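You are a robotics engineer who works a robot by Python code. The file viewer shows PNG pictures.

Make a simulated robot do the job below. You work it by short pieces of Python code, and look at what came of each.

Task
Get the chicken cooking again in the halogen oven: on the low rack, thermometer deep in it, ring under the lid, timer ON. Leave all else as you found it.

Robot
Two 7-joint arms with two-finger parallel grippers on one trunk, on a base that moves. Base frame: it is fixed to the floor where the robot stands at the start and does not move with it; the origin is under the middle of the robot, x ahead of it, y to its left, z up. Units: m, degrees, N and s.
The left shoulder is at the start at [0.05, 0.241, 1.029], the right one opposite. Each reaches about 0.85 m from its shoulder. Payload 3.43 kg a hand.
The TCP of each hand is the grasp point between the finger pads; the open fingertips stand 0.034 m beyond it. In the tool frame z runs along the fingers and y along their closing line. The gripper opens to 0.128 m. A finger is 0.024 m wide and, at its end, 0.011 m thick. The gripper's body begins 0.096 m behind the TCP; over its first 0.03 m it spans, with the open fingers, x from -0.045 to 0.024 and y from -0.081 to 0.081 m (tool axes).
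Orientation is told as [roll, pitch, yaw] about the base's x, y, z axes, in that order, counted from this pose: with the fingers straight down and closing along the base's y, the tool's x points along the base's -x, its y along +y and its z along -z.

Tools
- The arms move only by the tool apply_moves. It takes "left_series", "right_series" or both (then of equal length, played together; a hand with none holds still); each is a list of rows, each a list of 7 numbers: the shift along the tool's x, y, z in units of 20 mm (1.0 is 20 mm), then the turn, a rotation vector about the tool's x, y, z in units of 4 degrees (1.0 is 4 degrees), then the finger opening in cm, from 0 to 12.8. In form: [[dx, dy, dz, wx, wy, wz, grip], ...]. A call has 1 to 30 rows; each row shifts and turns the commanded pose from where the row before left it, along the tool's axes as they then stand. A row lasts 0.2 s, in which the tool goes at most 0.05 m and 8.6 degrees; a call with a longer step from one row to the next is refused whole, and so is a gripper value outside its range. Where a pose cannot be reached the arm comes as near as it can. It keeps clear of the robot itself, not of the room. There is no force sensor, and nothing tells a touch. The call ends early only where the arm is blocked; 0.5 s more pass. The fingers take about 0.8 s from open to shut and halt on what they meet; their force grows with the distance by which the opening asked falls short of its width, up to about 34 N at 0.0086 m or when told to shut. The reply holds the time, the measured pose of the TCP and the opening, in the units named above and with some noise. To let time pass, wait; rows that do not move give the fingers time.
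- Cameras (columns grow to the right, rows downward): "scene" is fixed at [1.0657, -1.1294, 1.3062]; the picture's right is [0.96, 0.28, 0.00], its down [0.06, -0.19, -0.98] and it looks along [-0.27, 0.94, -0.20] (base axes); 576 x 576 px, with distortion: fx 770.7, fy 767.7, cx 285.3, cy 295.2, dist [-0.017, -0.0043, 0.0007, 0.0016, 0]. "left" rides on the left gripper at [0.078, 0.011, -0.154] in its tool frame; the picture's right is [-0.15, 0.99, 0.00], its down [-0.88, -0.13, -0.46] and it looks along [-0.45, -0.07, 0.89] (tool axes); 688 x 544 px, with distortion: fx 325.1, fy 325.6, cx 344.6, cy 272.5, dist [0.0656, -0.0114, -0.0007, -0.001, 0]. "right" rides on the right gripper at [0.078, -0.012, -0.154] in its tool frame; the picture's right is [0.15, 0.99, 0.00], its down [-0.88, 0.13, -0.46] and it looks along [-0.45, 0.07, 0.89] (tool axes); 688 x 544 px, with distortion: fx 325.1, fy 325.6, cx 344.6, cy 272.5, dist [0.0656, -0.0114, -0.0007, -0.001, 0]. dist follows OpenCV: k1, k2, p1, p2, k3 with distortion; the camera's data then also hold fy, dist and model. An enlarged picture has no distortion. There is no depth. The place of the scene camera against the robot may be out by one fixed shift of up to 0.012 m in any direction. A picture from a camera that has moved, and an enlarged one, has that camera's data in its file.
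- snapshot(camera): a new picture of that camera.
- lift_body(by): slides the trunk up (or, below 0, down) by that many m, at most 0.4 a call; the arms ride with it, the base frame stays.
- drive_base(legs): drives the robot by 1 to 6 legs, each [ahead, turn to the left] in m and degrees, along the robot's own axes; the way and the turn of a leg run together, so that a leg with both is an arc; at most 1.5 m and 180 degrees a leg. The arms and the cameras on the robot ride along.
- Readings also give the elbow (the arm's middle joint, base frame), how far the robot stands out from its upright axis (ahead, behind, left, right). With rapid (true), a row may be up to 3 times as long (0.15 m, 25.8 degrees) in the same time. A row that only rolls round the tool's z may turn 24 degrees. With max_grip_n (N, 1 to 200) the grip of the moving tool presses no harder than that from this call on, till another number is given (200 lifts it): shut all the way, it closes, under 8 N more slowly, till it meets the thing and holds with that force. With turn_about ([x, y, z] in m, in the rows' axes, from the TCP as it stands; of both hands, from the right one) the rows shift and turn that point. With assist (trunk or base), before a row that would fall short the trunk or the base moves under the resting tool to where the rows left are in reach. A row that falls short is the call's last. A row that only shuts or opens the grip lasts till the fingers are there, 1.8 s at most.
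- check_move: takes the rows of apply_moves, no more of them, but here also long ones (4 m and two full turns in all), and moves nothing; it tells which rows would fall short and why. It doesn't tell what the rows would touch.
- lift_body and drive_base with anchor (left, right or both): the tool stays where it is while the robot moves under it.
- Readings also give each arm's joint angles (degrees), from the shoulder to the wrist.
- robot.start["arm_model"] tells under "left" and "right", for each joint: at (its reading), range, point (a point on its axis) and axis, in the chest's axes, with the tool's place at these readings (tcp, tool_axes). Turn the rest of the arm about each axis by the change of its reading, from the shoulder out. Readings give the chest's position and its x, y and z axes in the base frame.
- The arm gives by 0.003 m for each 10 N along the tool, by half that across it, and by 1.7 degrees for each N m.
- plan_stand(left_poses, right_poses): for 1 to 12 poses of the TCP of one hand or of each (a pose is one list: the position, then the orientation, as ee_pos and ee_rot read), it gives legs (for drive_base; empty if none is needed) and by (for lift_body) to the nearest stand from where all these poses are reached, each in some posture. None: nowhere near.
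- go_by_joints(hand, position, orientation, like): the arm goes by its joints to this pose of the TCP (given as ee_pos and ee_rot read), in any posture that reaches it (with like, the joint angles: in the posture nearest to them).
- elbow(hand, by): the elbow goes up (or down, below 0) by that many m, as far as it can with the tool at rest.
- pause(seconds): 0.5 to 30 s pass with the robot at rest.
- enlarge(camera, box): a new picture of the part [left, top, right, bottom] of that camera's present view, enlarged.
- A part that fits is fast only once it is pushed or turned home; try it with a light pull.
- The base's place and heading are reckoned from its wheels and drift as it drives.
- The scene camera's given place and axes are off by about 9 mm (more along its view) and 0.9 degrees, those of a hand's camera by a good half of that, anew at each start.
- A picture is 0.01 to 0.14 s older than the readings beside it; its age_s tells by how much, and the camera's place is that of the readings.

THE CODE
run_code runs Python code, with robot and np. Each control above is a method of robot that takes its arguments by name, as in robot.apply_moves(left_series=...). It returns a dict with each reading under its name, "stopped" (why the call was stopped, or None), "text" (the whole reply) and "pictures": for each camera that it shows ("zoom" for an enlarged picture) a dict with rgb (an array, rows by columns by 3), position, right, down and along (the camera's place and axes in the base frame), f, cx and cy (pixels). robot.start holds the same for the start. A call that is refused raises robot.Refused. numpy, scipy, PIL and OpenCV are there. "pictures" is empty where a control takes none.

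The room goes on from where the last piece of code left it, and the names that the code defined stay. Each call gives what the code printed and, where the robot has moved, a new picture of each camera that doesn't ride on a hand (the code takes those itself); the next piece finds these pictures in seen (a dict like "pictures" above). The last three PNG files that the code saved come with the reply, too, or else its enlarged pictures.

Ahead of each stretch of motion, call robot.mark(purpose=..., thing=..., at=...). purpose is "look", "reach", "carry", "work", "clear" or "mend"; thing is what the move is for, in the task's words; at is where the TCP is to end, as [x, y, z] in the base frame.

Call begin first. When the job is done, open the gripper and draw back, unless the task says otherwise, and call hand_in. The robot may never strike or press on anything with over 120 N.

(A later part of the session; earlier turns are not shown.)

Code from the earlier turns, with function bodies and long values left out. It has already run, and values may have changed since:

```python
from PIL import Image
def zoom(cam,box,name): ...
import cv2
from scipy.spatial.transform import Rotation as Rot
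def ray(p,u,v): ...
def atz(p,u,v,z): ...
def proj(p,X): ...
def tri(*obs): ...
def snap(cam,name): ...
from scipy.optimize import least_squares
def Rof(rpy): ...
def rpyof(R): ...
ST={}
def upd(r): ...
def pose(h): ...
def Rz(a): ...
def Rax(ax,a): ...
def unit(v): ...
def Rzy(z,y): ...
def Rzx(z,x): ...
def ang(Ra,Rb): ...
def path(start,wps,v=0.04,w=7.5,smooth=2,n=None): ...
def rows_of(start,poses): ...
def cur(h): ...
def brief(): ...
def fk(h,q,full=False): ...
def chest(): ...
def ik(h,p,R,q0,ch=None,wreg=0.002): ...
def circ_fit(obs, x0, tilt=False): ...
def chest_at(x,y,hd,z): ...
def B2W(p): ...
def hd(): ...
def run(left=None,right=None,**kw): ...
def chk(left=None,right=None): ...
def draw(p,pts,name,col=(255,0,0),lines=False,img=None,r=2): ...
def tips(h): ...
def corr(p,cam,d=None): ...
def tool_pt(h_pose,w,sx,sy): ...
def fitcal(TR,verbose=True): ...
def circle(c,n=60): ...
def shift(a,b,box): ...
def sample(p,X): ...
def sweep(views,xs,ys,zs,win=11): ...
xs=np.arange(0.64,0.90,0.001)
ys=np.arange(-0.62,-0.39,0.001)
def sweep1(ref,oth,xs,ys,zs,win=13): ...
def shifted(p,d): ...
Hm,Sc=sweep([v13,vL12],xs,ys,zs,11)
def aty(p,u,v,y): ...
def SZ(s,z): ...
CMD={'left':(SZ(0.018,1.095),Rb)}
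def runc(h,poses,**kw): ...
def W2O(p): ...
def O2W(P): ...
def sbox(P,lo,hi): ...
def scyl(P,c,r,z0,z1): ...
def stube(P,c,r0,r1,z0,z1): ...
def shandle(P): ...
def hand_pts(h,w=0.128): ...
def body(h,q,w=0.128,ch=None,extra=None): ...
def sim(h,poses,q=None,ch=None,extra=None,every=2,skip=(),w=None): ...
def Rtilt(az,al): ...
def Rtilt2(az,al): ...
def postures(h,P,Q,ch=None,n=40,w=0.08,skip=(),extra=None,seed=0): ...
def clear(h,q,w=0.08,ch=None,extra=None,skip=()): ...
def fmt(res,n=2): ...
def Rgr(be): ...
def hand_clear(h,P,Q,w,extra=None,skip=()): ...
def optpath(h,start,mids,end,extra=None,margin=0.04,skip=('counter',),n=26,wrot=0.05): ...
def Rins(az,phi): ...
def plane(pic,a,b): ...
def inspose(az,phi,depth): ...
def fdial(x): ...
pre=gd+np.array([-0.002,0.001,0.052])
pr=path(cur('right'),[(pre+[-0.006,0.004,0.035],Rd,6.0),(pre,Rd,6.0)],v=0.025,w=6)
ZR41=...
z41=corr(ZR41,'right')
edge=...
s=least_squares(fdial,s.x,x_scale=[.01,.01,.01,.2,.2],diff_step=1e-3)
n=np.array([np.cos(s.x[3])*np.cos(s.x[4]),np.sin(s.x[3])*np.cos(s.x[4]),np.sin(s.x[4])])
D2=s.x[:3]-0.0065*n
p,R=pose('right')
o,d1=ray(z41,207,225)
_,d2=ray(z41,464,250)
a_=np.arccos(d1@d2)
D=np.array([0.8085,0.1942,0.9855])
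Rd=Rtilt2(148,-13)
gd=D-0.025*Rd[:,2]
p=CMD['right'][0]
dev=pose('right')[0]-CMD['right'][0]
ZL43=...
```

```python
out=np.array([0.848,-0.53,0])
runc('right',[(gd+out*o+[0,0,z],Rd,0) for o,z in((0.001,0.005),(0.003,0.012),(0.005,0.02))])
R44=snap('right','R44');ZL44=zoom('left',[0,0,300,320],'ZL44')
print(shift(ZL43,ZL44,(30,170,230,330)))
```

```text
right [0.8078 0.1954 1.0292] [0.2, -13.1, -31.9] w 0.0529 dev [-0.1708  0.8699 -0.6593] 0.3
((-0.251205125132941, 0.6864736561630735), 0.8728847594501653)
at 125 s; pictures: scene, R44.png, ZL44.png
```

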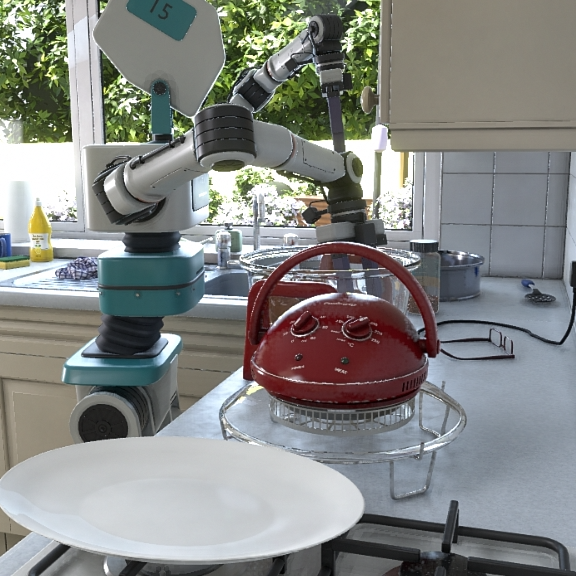

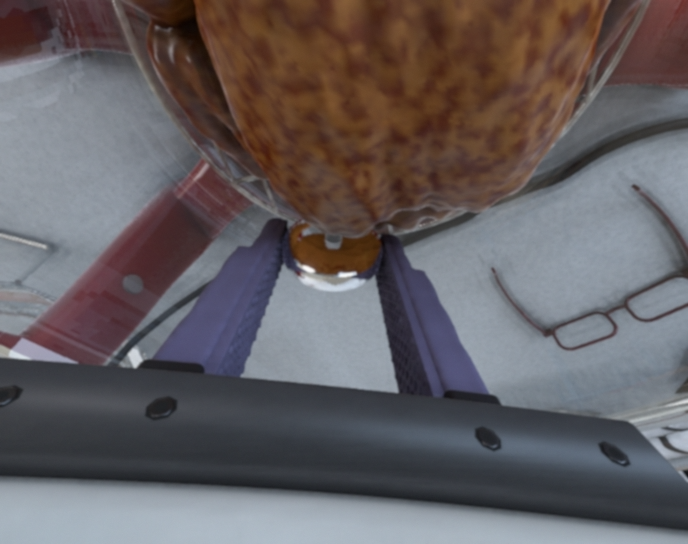

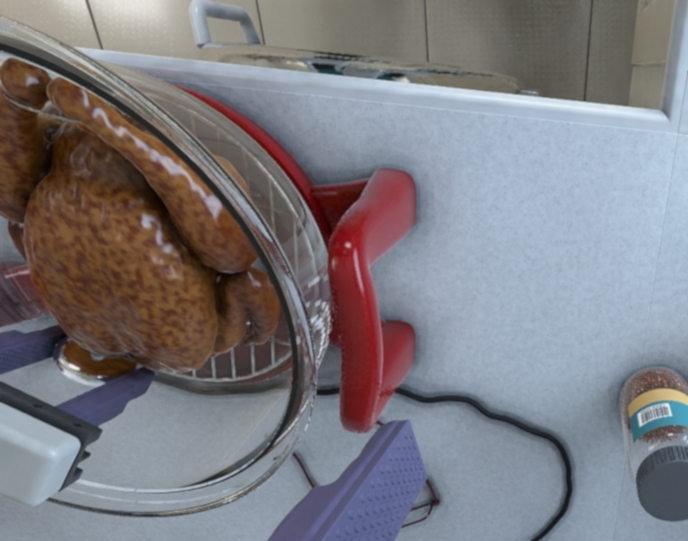

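```python
ZR44=zoom('right',[260,190,410,309],'a')
def arc(el,extra=0.002):
    h0=0.118*np.cos(np.radians(17))
    return gd+out*(0.118*np.cos(np.radians(el))-h0+extra)+[0,0,0.118*(np.sin(np.radians(el))+np.sin(np.radians(17)))]
runc('right',[(arc(e_),Rd,0) for e_ in(-3,2,7,11)])
R45=snap('right','R45');ZR45=zoom('right',[260,190,410,309],'b');ZL45=zoom('left',[0,0,300,320],'ZL45')
print(shift(ZL43,ZL45,(30,170,230,330)))
```

```text
right [0.8068 0.1952 1.0666] [0.0, -13.1, -31.7] w 0.0529 dev [-1.1606  0.6635 -0.2746] 0.3
((-0.7639942342984654, 0.3357162266348155), 0.10062132595355593)
at 126 s; pictures: scene, R45.png, b.png, ZL45.png
```

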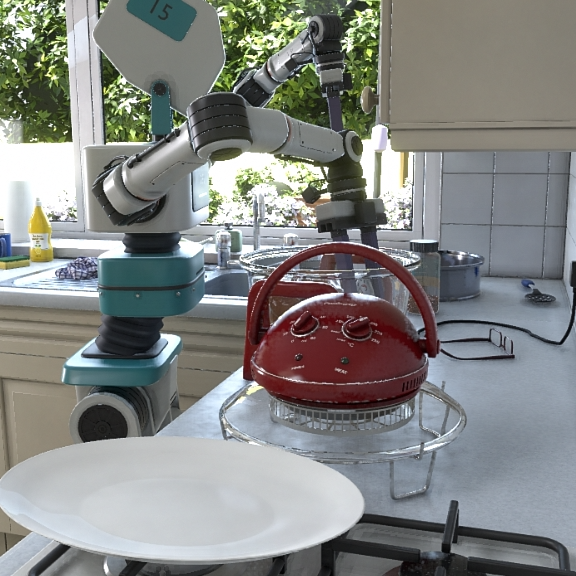

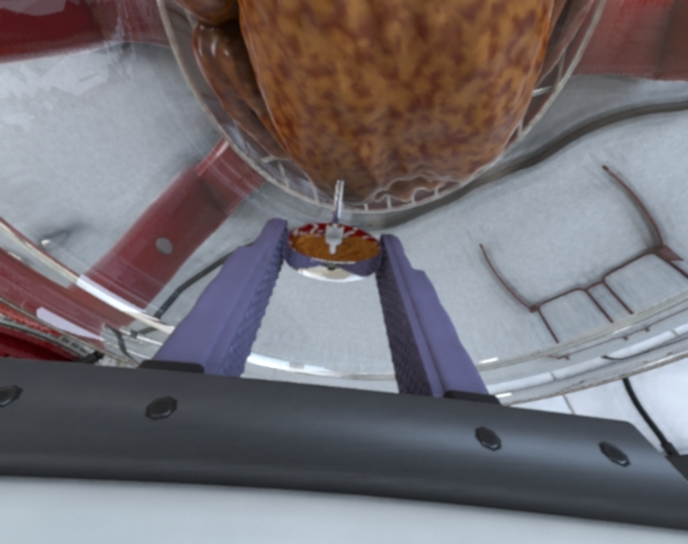

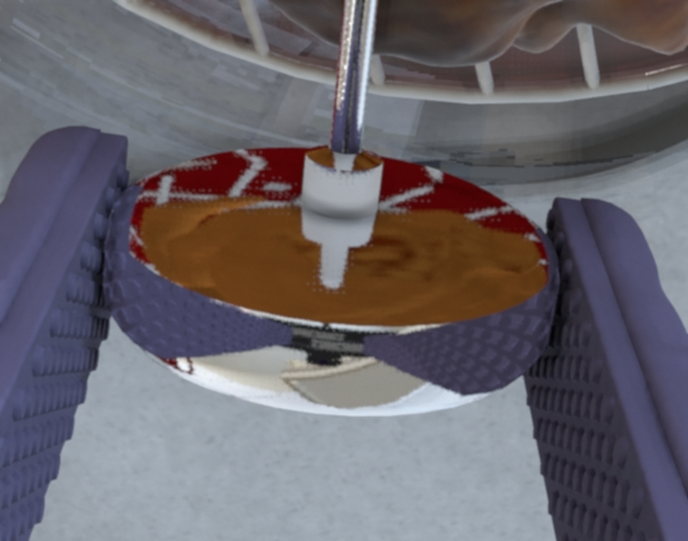

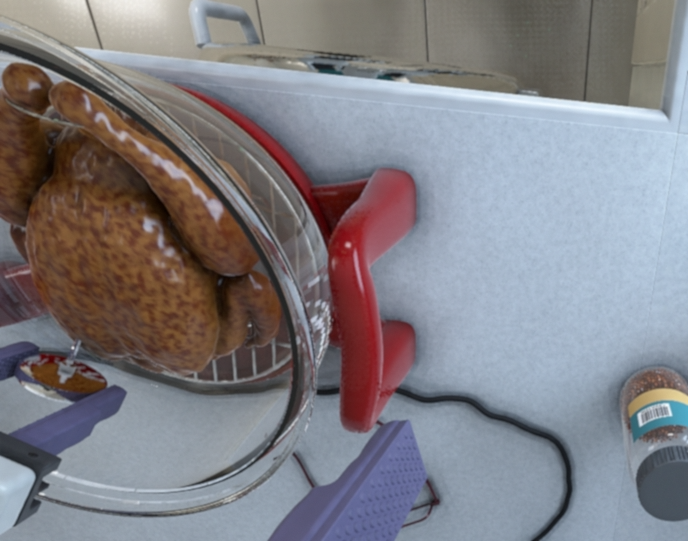

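```python
Tt=np.array([0.7125,0.252,1.020]);cT=np.array([0.0,0,0.027])
p,R=pose('right');d0=p+R@cT-Tt;print(np.linalg.norm(d0),np.degrees(np.arctan2(d0[1],d0[0])),np.degrees(np.arcsin(d0[2]/np.linalg.norm(d0))))
def onsphere(azd,el,lean,r=0.118):
    u=np.array([np.cos(np.radians(azd))*np.cos(np.radians(el)),np.sin(np.radians(azd))*np.cos(np.radians(el)),np.sin(np.radians(el))])
    Q=Rtilt2(azd+180,-lean);return Tt+u*r-Q@cT,Q
pr=[(*onsphere(-32+20*f,10+33*f,13+24*f),0) for f in(0.08,0.22,0.38,0.54,0.7,0.85,0.95,1)]
sim('right',pr,every=3,w=0.055)
runc('right',pr)
R46=snap('right','R46');ZR46=zoom('right',[240,60,440,310],'b');ZL46=zoom('left',[0,100,200,330],'ZL46')
```

```text
0.11796458660361493 -31.09554296332827 9.910405210874742
0 [0.806 0.197 1.072] [ 122   45 -115  110  -84   85  -75] e0.000 el [ 0.65 -0.05  1.34] bowl/finger 0.022 door/wrist 0.051
3 [0.799 0.219 1.099] [ 126   41 -114  117  -91   86  -74] e0.000 el [ 0.64 -0.04  1.36] bowl/finger 0.034 grips/finger 0.076
6 [0.783 0.236 1.12 ] [ 129   39 -113  126  -98   87  -70] e0.000 el [ 0.64 -0.03  1.37] bowl/finger 0.050 grips/finger 0.097
7 [0.781 0.237 1.122] [ 130   39 -113  127  -99   87  -70] e0.000 el [ 0.64 -0.03  1.38] bowl/finger 0.052 grips/finger 0.099
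right [0.7804 0.2387 1.1211] [0.1, -37.0, -12.2] w 0.0529 dev [-0.62    1.2644 -0.939 ] 0.2
at 128 s; pictures: scene, R46.png, b.png, ZL46.png
```

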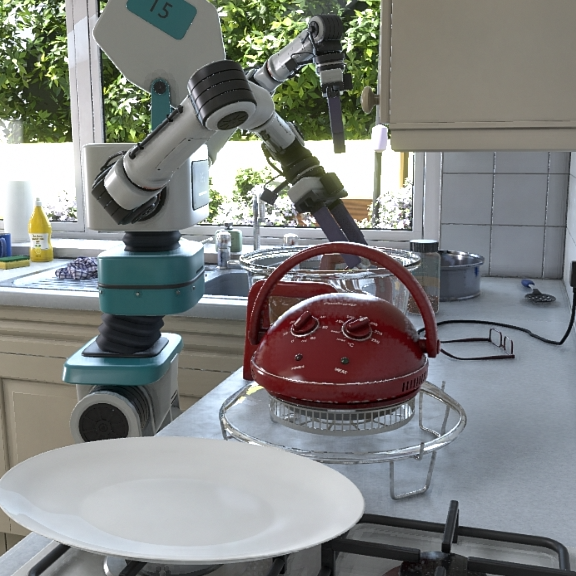

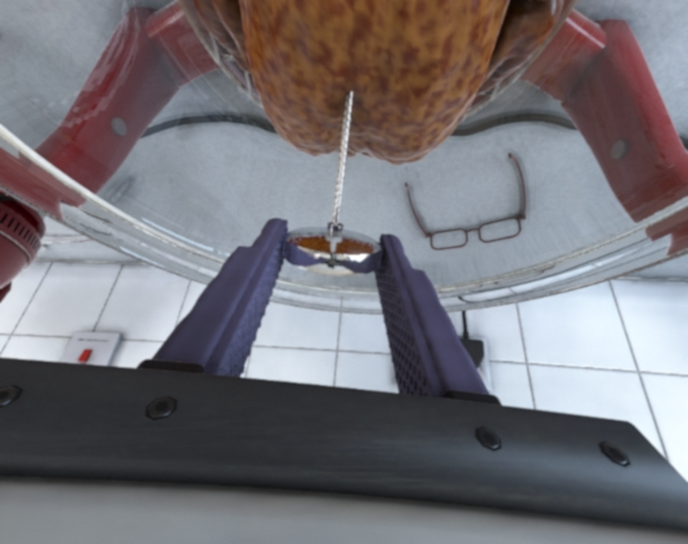

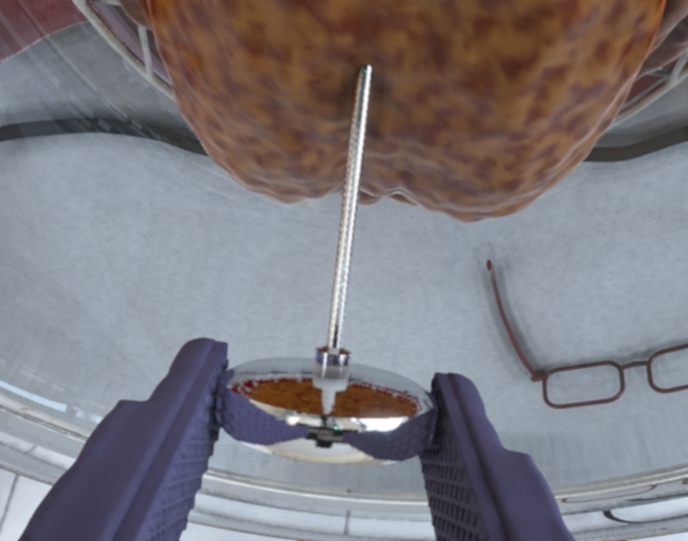

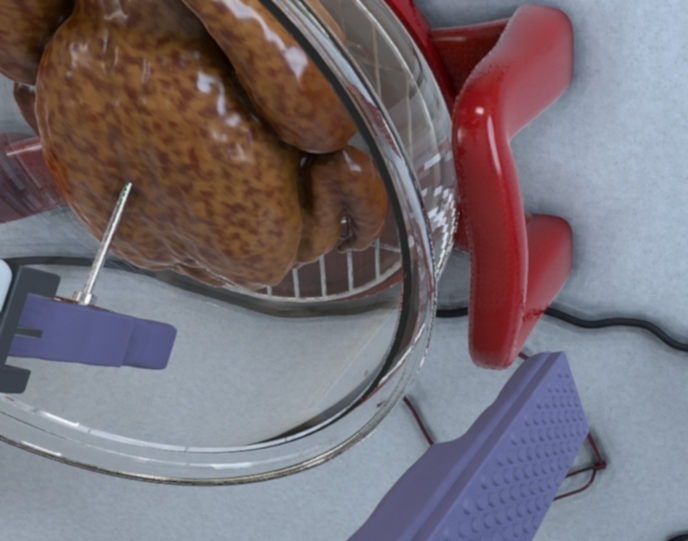

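```python
p,R=pose('right')
E3,e=tri((corr(R46,'right'),351,91),(corr(ZL46,'left'),129,184));print(E3,e,R.T@(E3-p))
Pc,Rc_=CMD['right']
runc('right',[(Pc,Rc_,0),(Pc,Rc_,0),(Pc,Rc_,0),(Pc+0.002*Rc_[:,2],Rc_,0),(Pc+0.004*Rc_[:,2],Rc_,0),(Pc+0.006*Rc_[:,2],Rc_,0)],max_grip_n=1.5)
R47=snap('right','R47');ZR47=zoom('right',[240,60,440,310],'b');ZL47=zoom('left',[0,100,200,330],'ZL47')
```

```text
[0.7369 0.2467 1.0478] [0.0011 0.0011] [ 0.0794 -0.0014  0.0319]
right [0.7839 0.2386 1.1171] [0.1, -36.7, -12.2] w 0.0539 dev [-0.6519  1.9151 -0.1472] 0.3
at 130 s; pictures: scene, R47.png, b.png, ZL47.png
```

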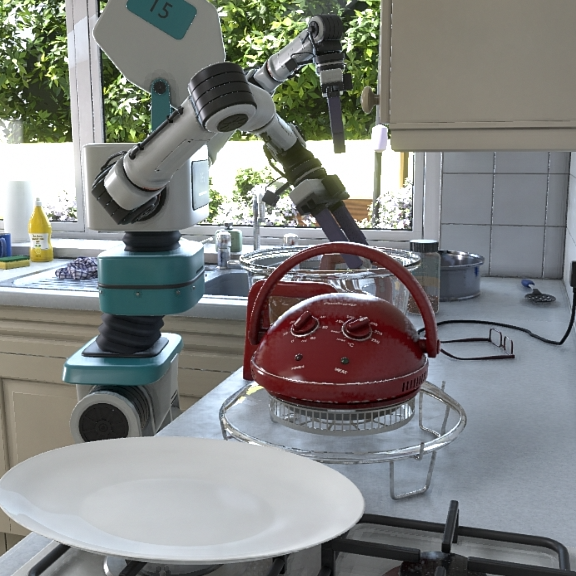

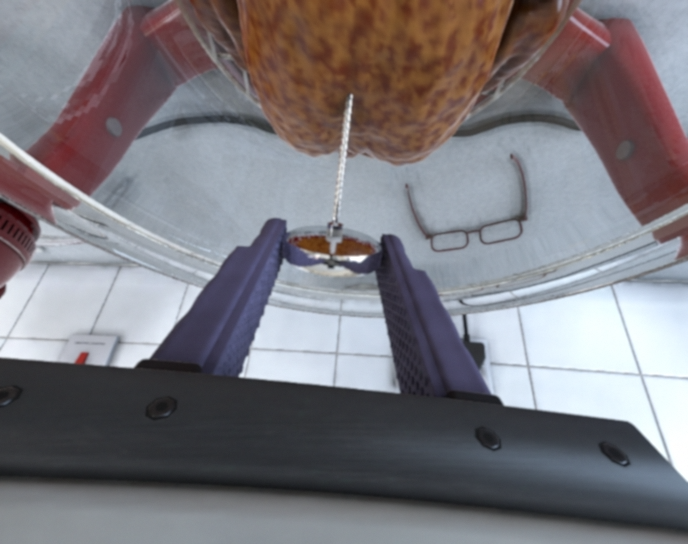

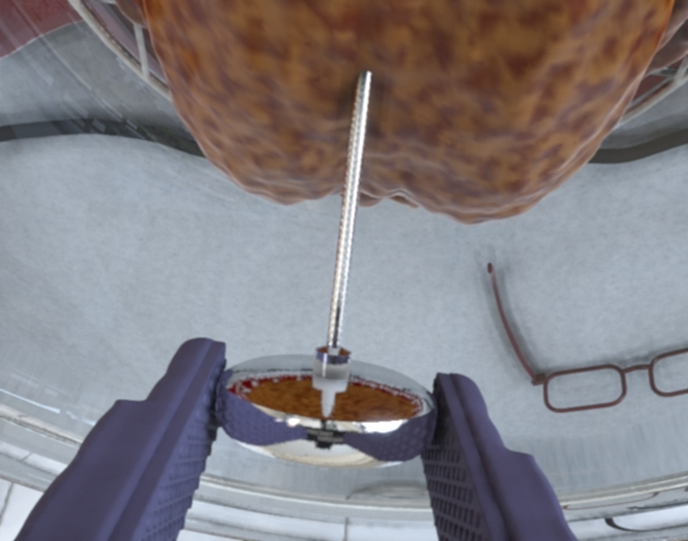

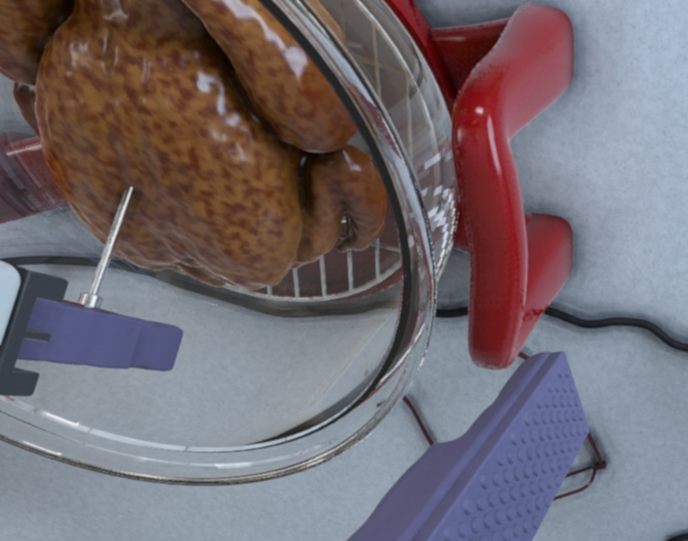

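```python
Pc,Rc_=CMD['right'];u=unit(pose('right')[0]+Rc_@cT-Tt);print(u)
runc('right',[(Pc,Rc_,0),(Pc,Rc_,0)]+[(Pc+u*d,Rc_,0) for d in(0.003,0.007,0.011,0.014)],max_grip_n=200)
R48=snap('right','R48');ZR48=zoom('right',[240,60,440,310],'b');ZL48=zoom('left',[0,100,200,330],'ZL48')
print(shift(ZL47,ZL48,(150,30,380,280)))
```

```text
[ 0.7483 -0.1438  0.6475]
right [0.7956 0.2363 1.1246] [0.0, -36.7, -12.1] w 0.0528 dev [ 0.5714  1.6288 -1.7128] 0.3
((1.0468692757310265, 0.1615391110915141), 0.1457136588198704)
at 131 s; pictures: scene, R48.png, b.png, ZL48.png
```

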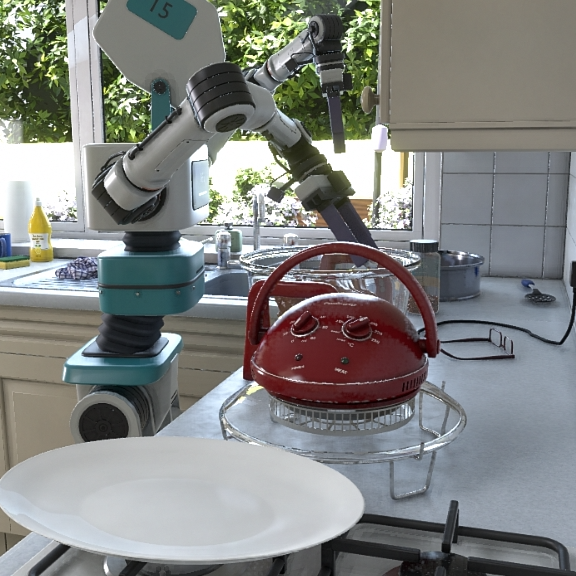

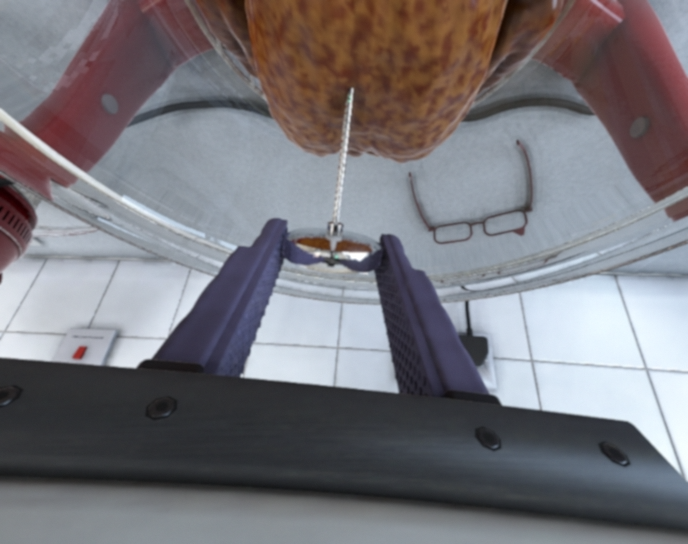

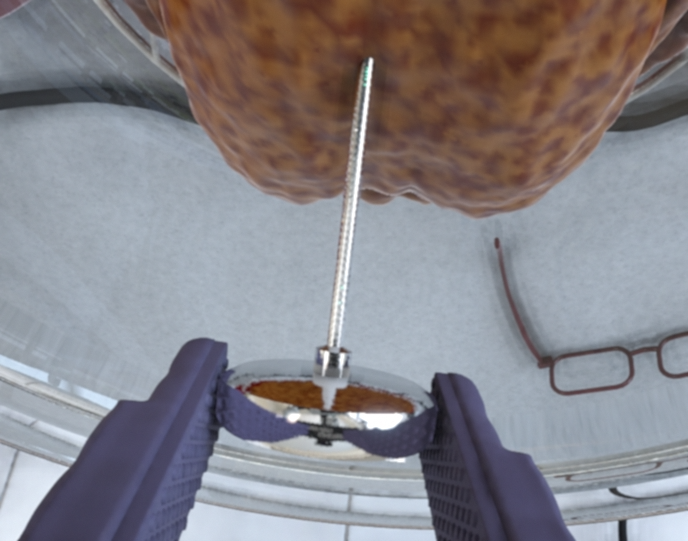

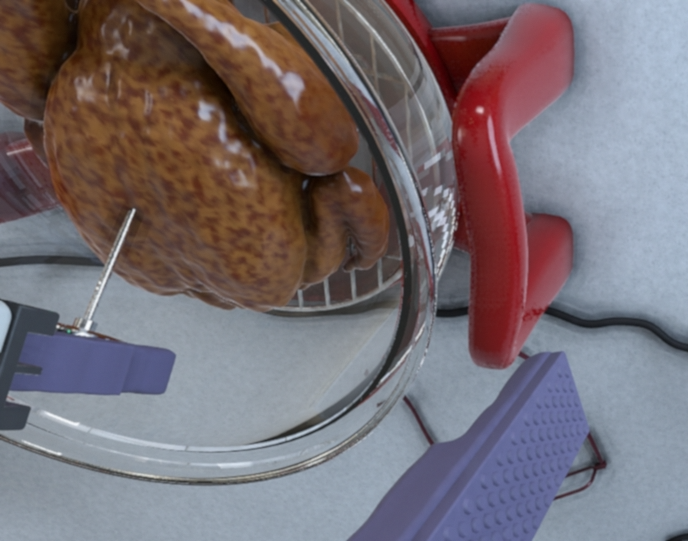

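```python
p,R=pose('right')
E4,e=tri((corr(R48,'right'),352,88),(corr(ZL48,'left'),134,210));dc=p+R@cT;u=unit(dc-E4);print(E4,e,np.linalg.norm(dc-E4),u,np.degrees(np.arcsin(u[2])))
Tt=dc-0.118*u;print(Tt)
Tt=np.array([0.7275,0.2495,1.020]);d0=dc-Tt;r0=np.linalg.norm(d0);el0=np.degrees(np.arcsin(d0[2]/r0));az0=np.degrees(np.arctan2(d0[1],d0[0]));print(r0,el0,az0)
pr=[(*onsphere(az0,el0+(87-el0)*f,37-25*f,r0),0) for f in(0.06,0.17,0.3,0.44,0.58,0.72,0.85,0.95,1)]
sim('right',pr,every=4,w=0.055)
off=CMD['right'][0]-p
runc('right',[(P+off*(1-i/8),Q,g) for i,(P,Q,g) in enumerate(pr)])
R49=snap('right','R49');ZL49=zoom('left',[0,100,200,330],'ZL49');ZS49=zoom('scene',[270,170,410,310],'ZS49')
```

```text
[0.7521 0.2434 1.0477] [0.0007 0.0007] 0.08171606010378367 [ 0.726  -0.1282  0.6757] 42.505810862860585
[0.7257 0.248  1.0232]
0.11912781397493787 44.1331531908968 -11.183046044339997
0 [0.792 0.237 1.129] [ 129   41 -113  125  -98   86  -74] e0.000 el [ 0.64 -0.03  1.38] bowl/finger 0.044 pelmet/hand 0.099
4 [0.759 0.243 1.156] [ 131   42 -107  118  -81   89  -83] e0.000 el [ 0.63 -0.04  1.38] bowl/finger 0.080 door/hand 0.090
8 [0.728 0.249 1.165] [ 130   42 -104  115  -69   92  -85] e0.000 el [ 0.63 -0.04  1.38] door/hand 0.092 bowl/finger 0.098
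right [0.7287 0.2519 1.1665] [0.3, -12.1, -11.3] w 0.0521 dev [0.5907 2.5204 1.1255] 0.3
at 133 s; pictures: scene, R49.png, ZL49.png, ZS49.png
```

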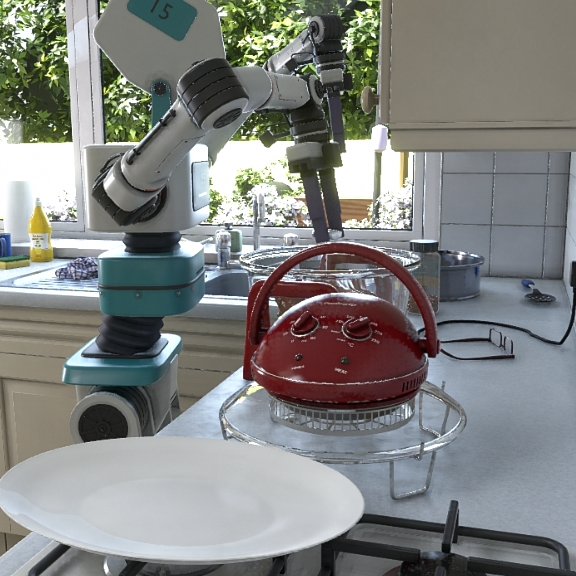

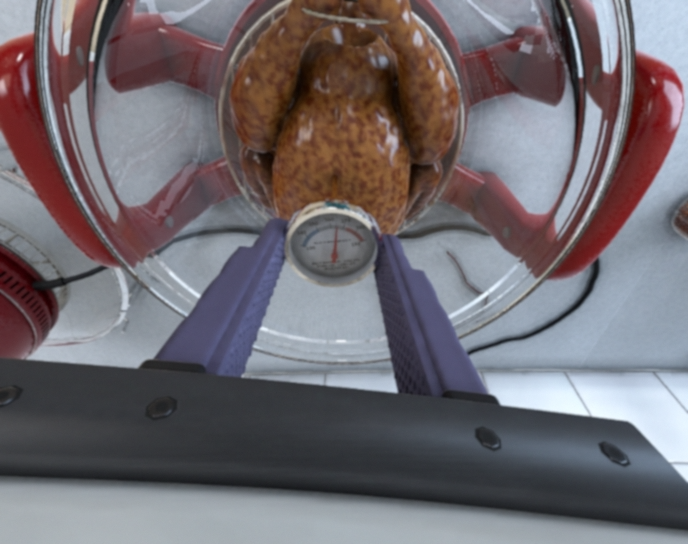

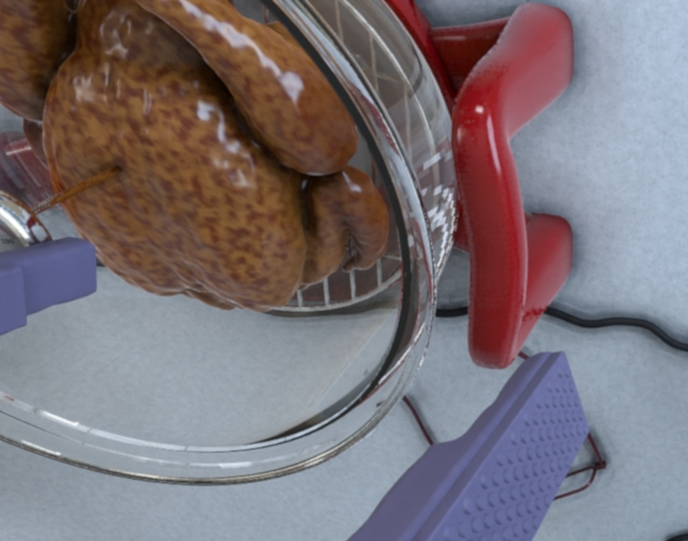

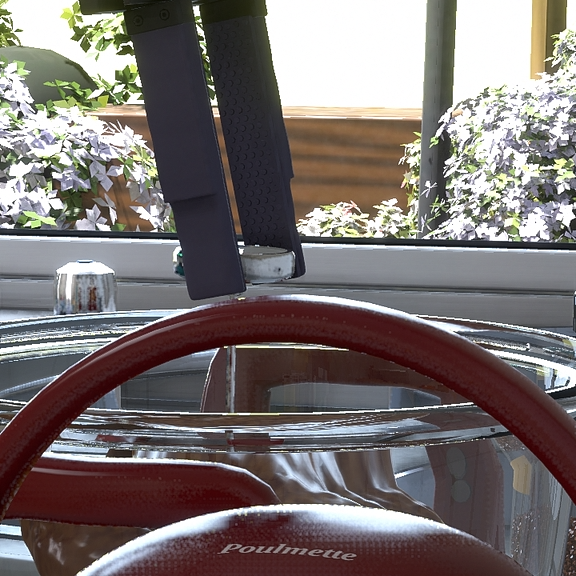

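```python
ZR49=zoom('right',[270,190,400,293],'a')
Pc,Rc_=CMD['right']
runc('right',[(Pc+[0,0,-d],Rc_,0) for d in(0.002,0.004,0.006)])
R50=snap('right','R50');ZS50=zoom('scene',[270,170,410,310],'ZS50')
Image.fromarray(ZR49['rgb']).save('a.png')
```

```text
right [0.7295 0.2513 1.1639] [0.3, -12.3, -11.2] w 0.0521 dev [1.3907 1.9204 4.5255] 0.4
at 134 s; pictures: scene, R50.png, ZS50.png, a.png
```

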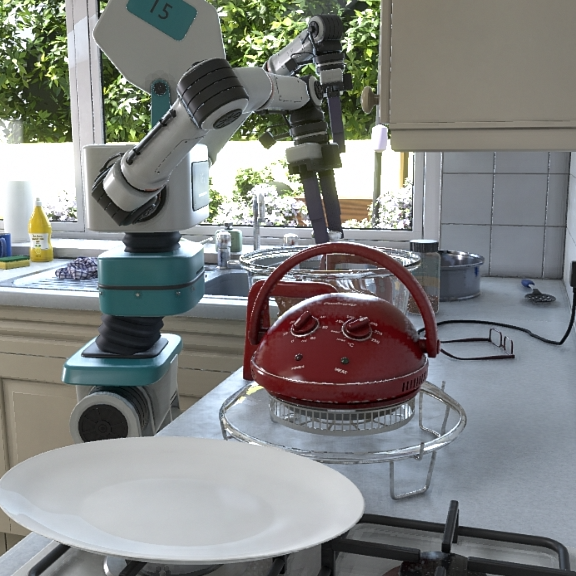

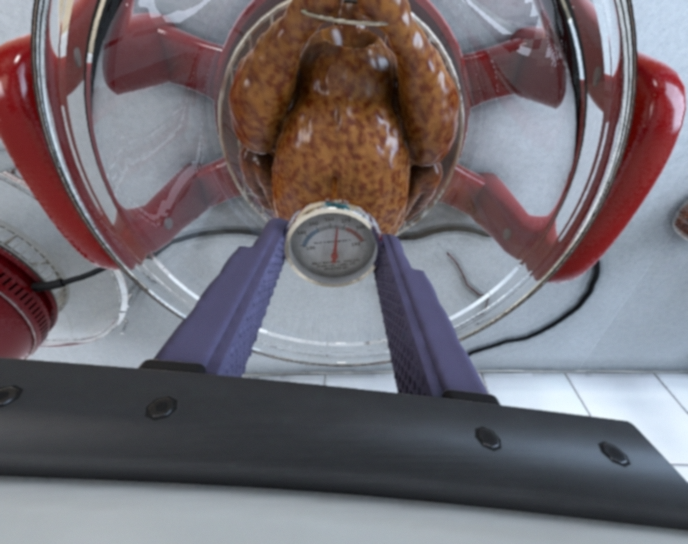

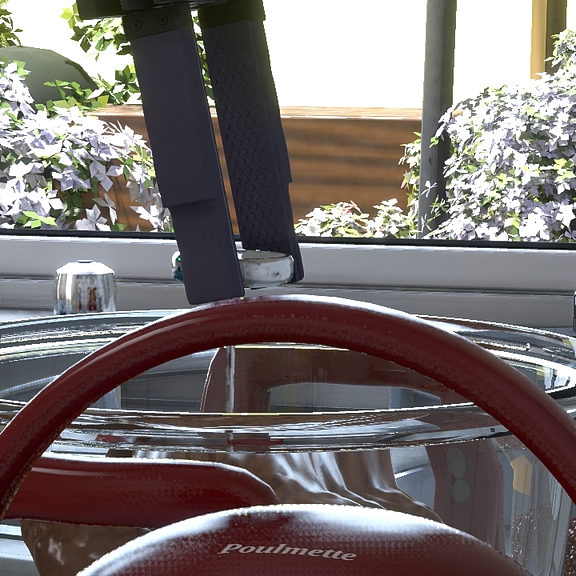

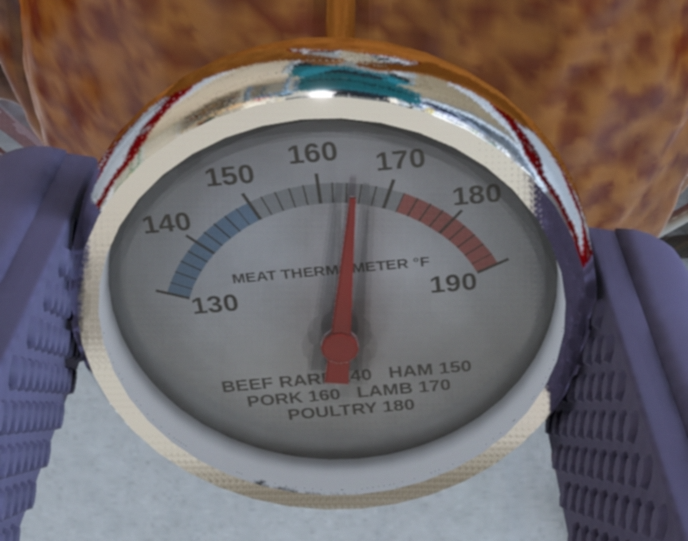

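```python
Pc,Rc_=CMD['right']
runc('right',[(Pc+[0,0,-d],Rc_,0) for d in(0.002,0.004,0.006,0.008)])
R51=snap('right','R51');ZS51=zoom('scene',[270,170,410,310],'ZS51');ZL51=zoom('left',[0,100,200,330],'ZL51')
```

```text
right [0.7275 0.2517 1.16  ] [0.2, -11.9, -11.3] w 0.0521 dev [-0.6093  2.3204  8.6255] 0.2
at 135 s; pictures: scene, R51.png, ZS51.png, ZL51.png
```

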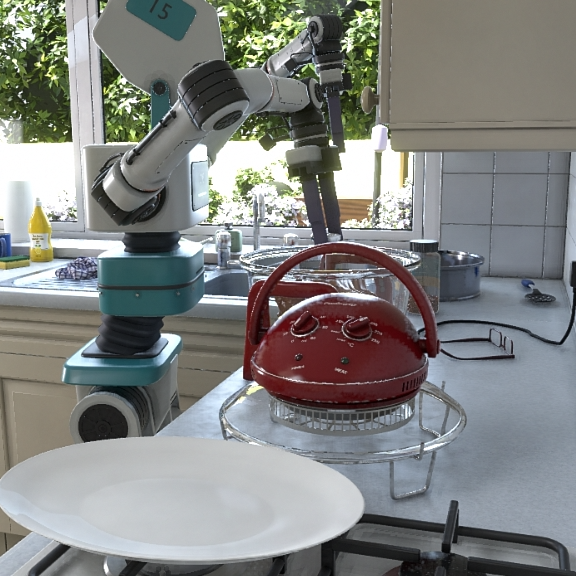

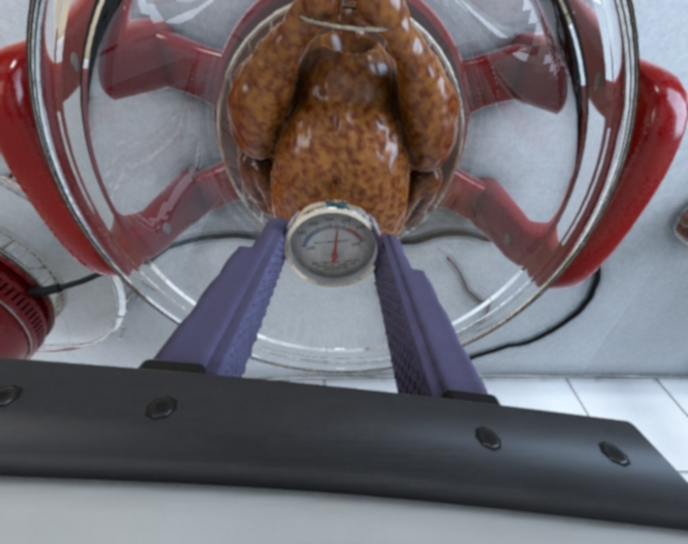

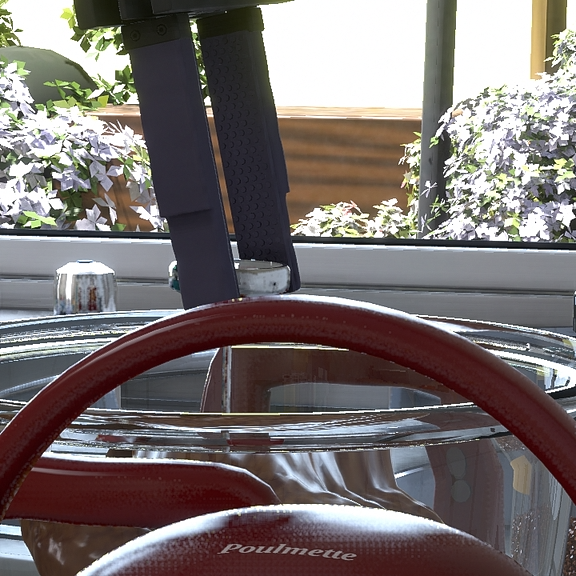

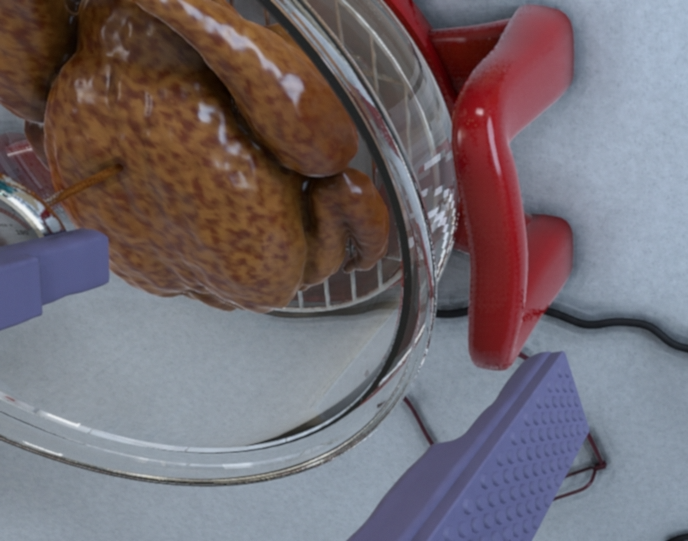

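```python
Pc,Rc_=CMD['right']
runc('right',[(Pc+[0,0,d],Rc_,0) for d in(0.005,0.011,0.016,0.02,0.024,0.027)])
R52=snap('right','R52');ZS52=zoom('scene',[270,170,410,310],'ZS52');ZL52=zoom('left',[0,100,200,330],'ZL52')
```

```text
right [0.73   0.2514 1.1766] [0.3, -12.0, -11.3] w 0.0521 dev [ 1.8907  2.0204 -1.7745] 0.3
at 137 s; pictures: scene, R52.png, ZS52.png, ZL52.png
```

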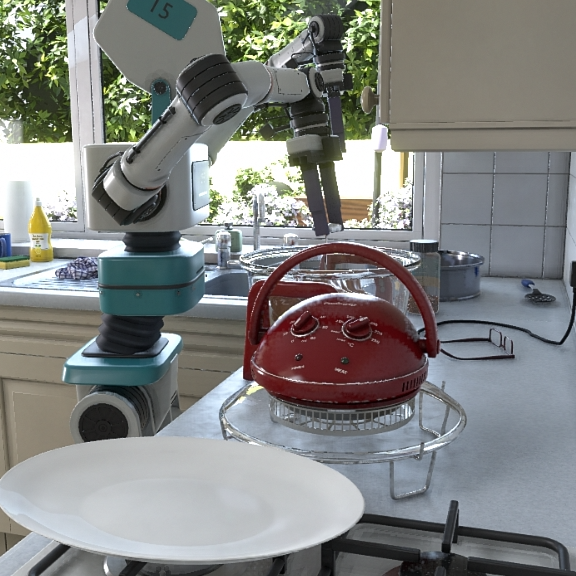

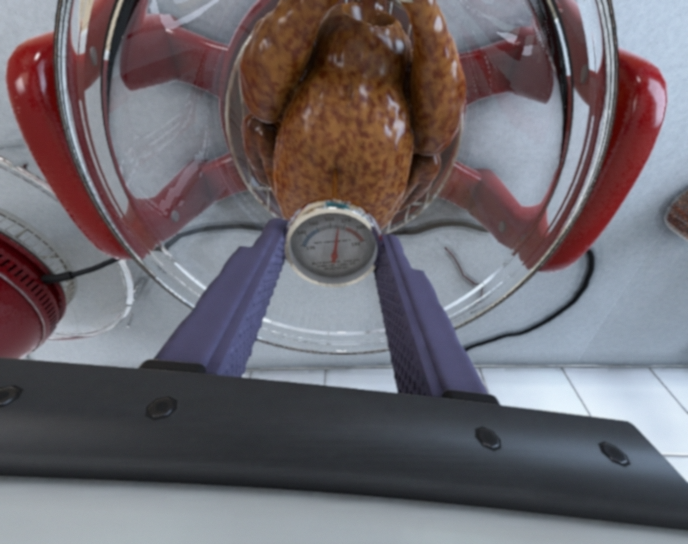

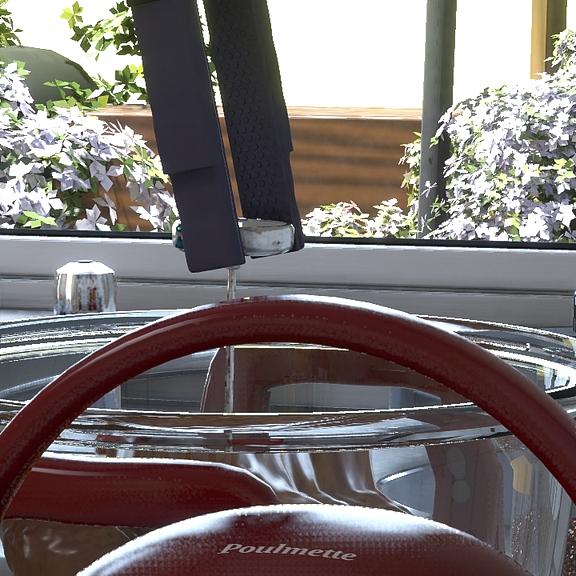

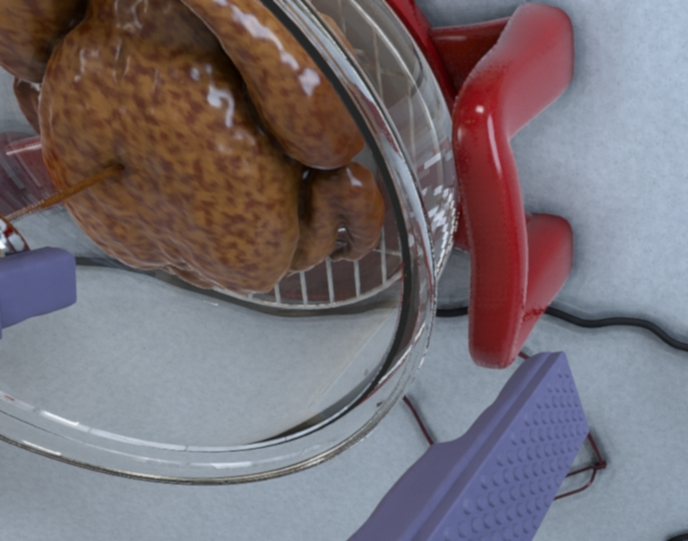

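```python
Pc,Rc_=CMD['right']
runc('right',[(Pc+[0,0,-d],Rc_,0) for d in(0.004,0.009,0.013)])
R53=snap('right','R53');ZL53=zoom('left',[0,100,200,330],'ZL53');print(shift(ZL49,ZL53,(150,30,380,280)))
p,R=pose('right');dc=p+R@cT;print('dial',dc)
o,d=ray(corr(ZL53,'left'),120,170);print('entry by left ray at z1.054',atz(corr(ZL53,'left'),120,170,1.054))
Rh=Rtilt2(145,-45);hdir=-np.array([np.cos(np.radians(145)),np.sin(np.radians(145)),0])
probe_xy=np.array([0.729,0.250,0]);tipc=probe_xy+0.0085*hdir+[0,0,1.054+0.0085];gh=tipc-0.034*Rh[:,2]
pl=path(cur('left'),[(gh-0.13*Rh[:,2]+[0,0.03,0.05],Rtilt2(155,-38),3.5),(gh-0.035*Rh[:,2]+[0,0,0.008],Rh,2.4)],w=8)
q=sim('left',pl+[(gh,Rh,2.4)],every=2);chk(left=pl+[(gh,Rh,2.4)])
Sr,Nr,_=body('right',ST['right_joint angles'],0.055)
q=ST['left_joint angles']
for P,Q,g in pl+[(gh,Rh,2.4)]:
    q,_,_=ik('left',P,Q,q);Sl,Nl,_=body('left',q,g/100);dd=np.linalg.norm(Sl[:,None,:3]-Sr[None,:,:3],axis=2)-Sl[:,None,3]-Sr[None,:,3];i,j=np.unravel_index(dd.argmin(),dd.shape);print(round(dd.min(),3),Nl[i],Nr[j],end='; ')
```

```text
right [0.7265 0.2505 1.1726] [0.4, -11.9, -11.3] w 0.0521 dev [-1.6093  1.1204  7.2255] 0.4
((-0.02415354823102689, 1.1271223247611744), 0.19980326877892968)
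dial [0.732  0.2496 1.1462]
entry by left ray at z1.054 [0.7303 0.247  1.054 ]
0 [0.663 0.579 1.314] [ 143   32 -103   86  -53  102 -128] e0.000 el [0.41 0.75 1.44] knob2/hand 0.132 door/hand 0.133
2 [0.656 0.509 1.289] [ 143   31  -99  100  -56   89 -124] e0.000 el [0.41 0.75 1.44] bowl/finger 0.158 knob2/hand 0.161
4 [0.65  0.439 1.264] [ 142   28  -95  110  -62   77 -121] e0.000 el [0.42 0.74 1.44] bowl/finger 0.128 grips/finger 0.157
6 [0.644 0.369 1.237] [ 141   22  -94  118  -71   65 -115] e0.000 el [0.44 0.71 1.45] bowl/finger 0.102 grips/finger 0.136
8 [0.659 0.319 1.192] [ 137   15  -98  121  -87   54 -108] e0.000 el [0.47 0.68 1.44] bowl/finger 0.073 grips/finger 0.119
10 [0.689 0.282 1.134] [ 129    8 -104  119 -106   47 -100] e0.000 el [0.51 0.65 1.41] bowl/finger 0.071 grips/cam 0.115
12 [0.716 0.259 1.087] [ 121    2 -109  113 -117   45  -97] e0.000 el [0.54 0.63 1.38] bowl/cam 0.017 grips/cam 0.065
13 rows: every row is in reach
0.163 finger hand; 0.135 finger hand; 0.11 finger hand; 0.087 finger hand; 0.069 finger hand; 0.058 hand cam; 0.029 hand cam; 0.006 hand cam; -0.007 hand cam; 0.0 hand cam; 0.017 finger finger; 0.02 finger finger; 0.025 hand finger;
at 138 s; pictures: scene, R53.png, ZL53.png
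```

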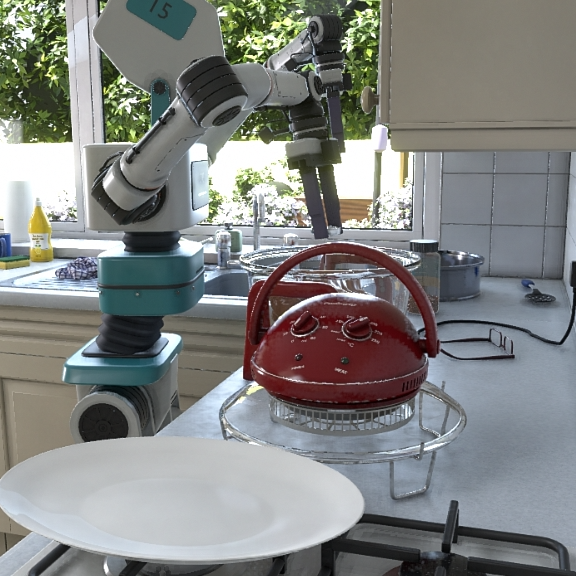

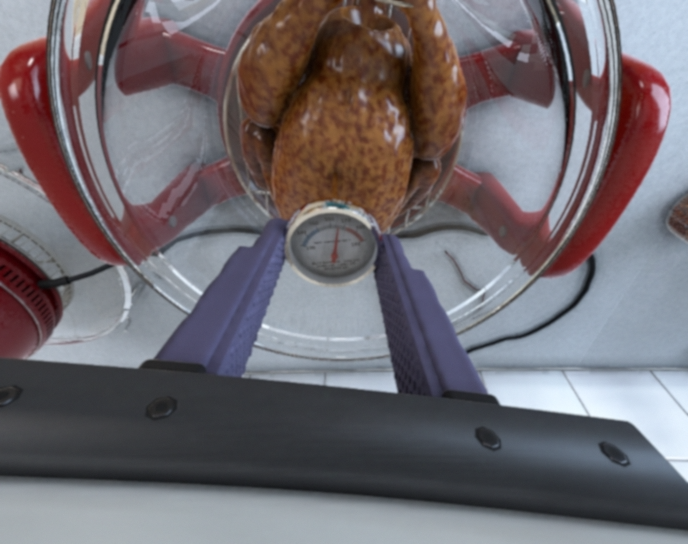

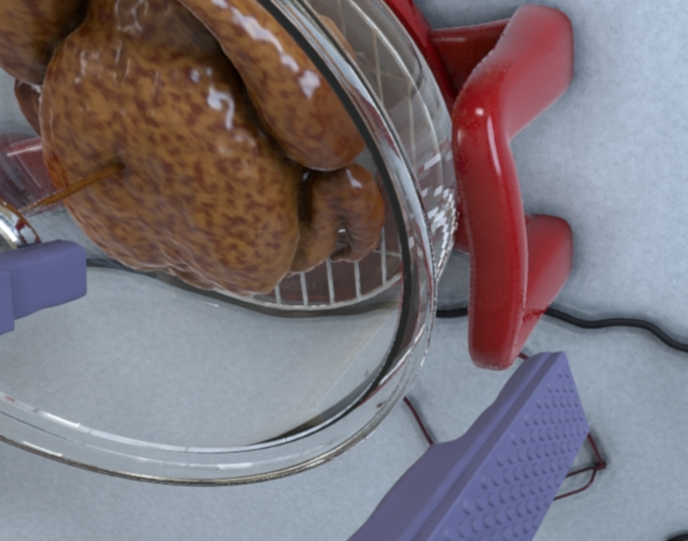

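```python
def surf(x,y):
    # chicken top height at its first place in the bowl
    s=(x-0.7334)*0.9945-(y-0.254)*0.1045;l=(x-0.7334)*0.1045+(y-0.254)*0.9945
    px=0.775+s;py=-0.505+abs(l)
    i=int(round((px-0.64)/0.001));j=int(round((py+0.62)/0.001))
    if 0<=i<len(xs) and 0<=j<len(ys) and Sc[i,j]>0.6 and 0.74<px<0.845 and abs(l)<0.047 and Hm[i,j]>1.03 and Hm[i,j]<1.06: return Hm[i,j]+0.003
    return None
def tracks(A,Bp,cam,maxc=400):
    a,b=corr(A,cam),corr(Bp,cam);ga,gb=[cv2.cvtColor(x['rgb'],cv2.COLOR_RGB2GRAY) for x in(A,Bp)]
    ga,gb=[cv2.normalize(np.clip(x.astype(np.float32)-cv2.GaussianBlur(x,(0,0),8),-15,15),None,0,255,cv2.NORM_MINMAX).astype(np.uint8) for x in(ga,gb)]
    pts=cv2.goodFeaturesToTrack(ga,3000,0.01,6);X=[];keep=[]
    for q_ in pts[:,0]:
        z=1.05
        for _ in range(3):
            P=atz(a,*q_,z);z=surf(P[0],P[1])
            if z is None: break
        if z is not None: X.append(atz(a,*q_,z));keep.append(q_)
    X=np.array(X);keep=np.float32(keep);init=np.float32(proj(b,X))
    nx,ok,_=cv2.calcOpticalFlowPyrLK(ga,gb,keep,init.copy(),winSize=(25,25),maxLevel=2,flags=cv2.OPTFLOW_USE_INITIAL_FLOW)
    ok=ok[:,0]==1;return b,X[ok],nx[ok]
TK=[tracks(ZL49,ZL53,'left'),tracks(R49,R53,'right')]
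def fr(x):
    Q=Rot.from_rotvec(x[3:]).as_matrix()
    return np.concatenate([((proj(b,(X-Tt)@Q.T+Tt+x[:3])-uv)/b['f']*325).ravel() for b,X,uv in TK])
s=least_squares(fr,np.zeros(6),loss='cauchy',f_scale=0.5,x_scale=.01);print([len(t[1]) for t in TK],'anchor point moved',s.x[:3]*1000,'rot',np.degrees(s.x[3:]),np.median(np.abs(s.fun)))
ZR53=zoom('right',[200,0,490,229],'a');ZS53=zoom('scene',[240,230,430,330],'b');ZL53b=zoom('left',[0,0,300,320],'c')
```

```text
[324, 140] anchor point moved [2.2732 3.0421 2.3857] rot [ 0.7309 -6.8214 -1.2553] 1.48545416024733
at 138 s; pictures: a.png, b.png, c.png
```

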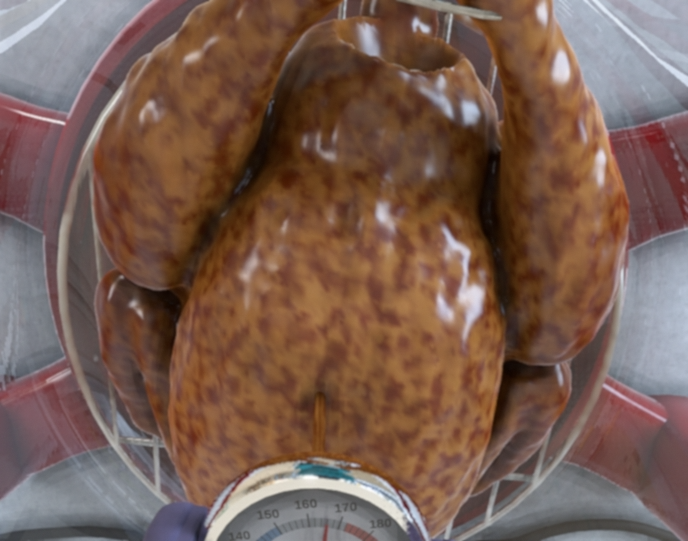

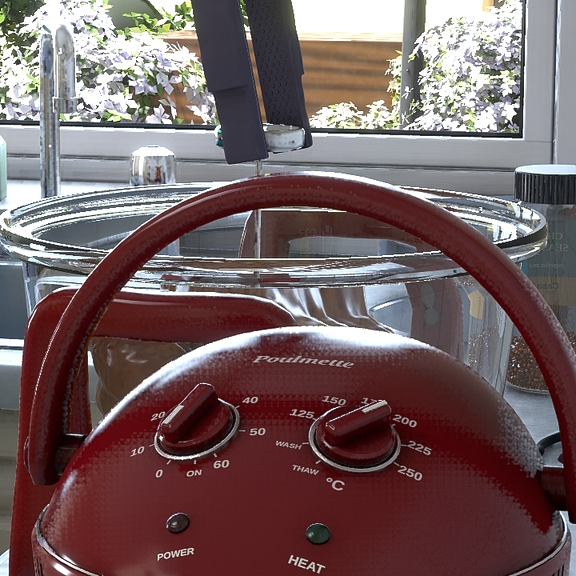

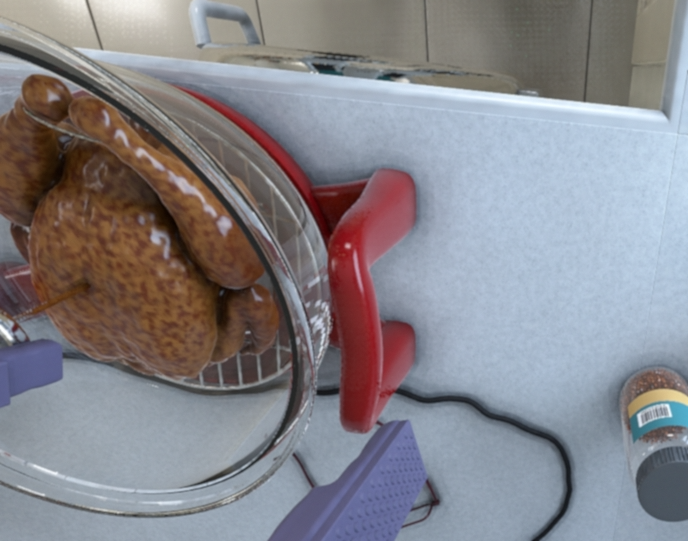

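```python
ZL53c=zoom('left',[0,30,190,180],'a');ZR53c=zoom('right',[300,0,480,142],'b')
ZL53d=zoom('left',[0,110,190,260],'c')
Image.fromarray(ZL53c['rgb']).save('a.png')
```

```text
at 138 s; pictures: b.png, c.png, a.png
```

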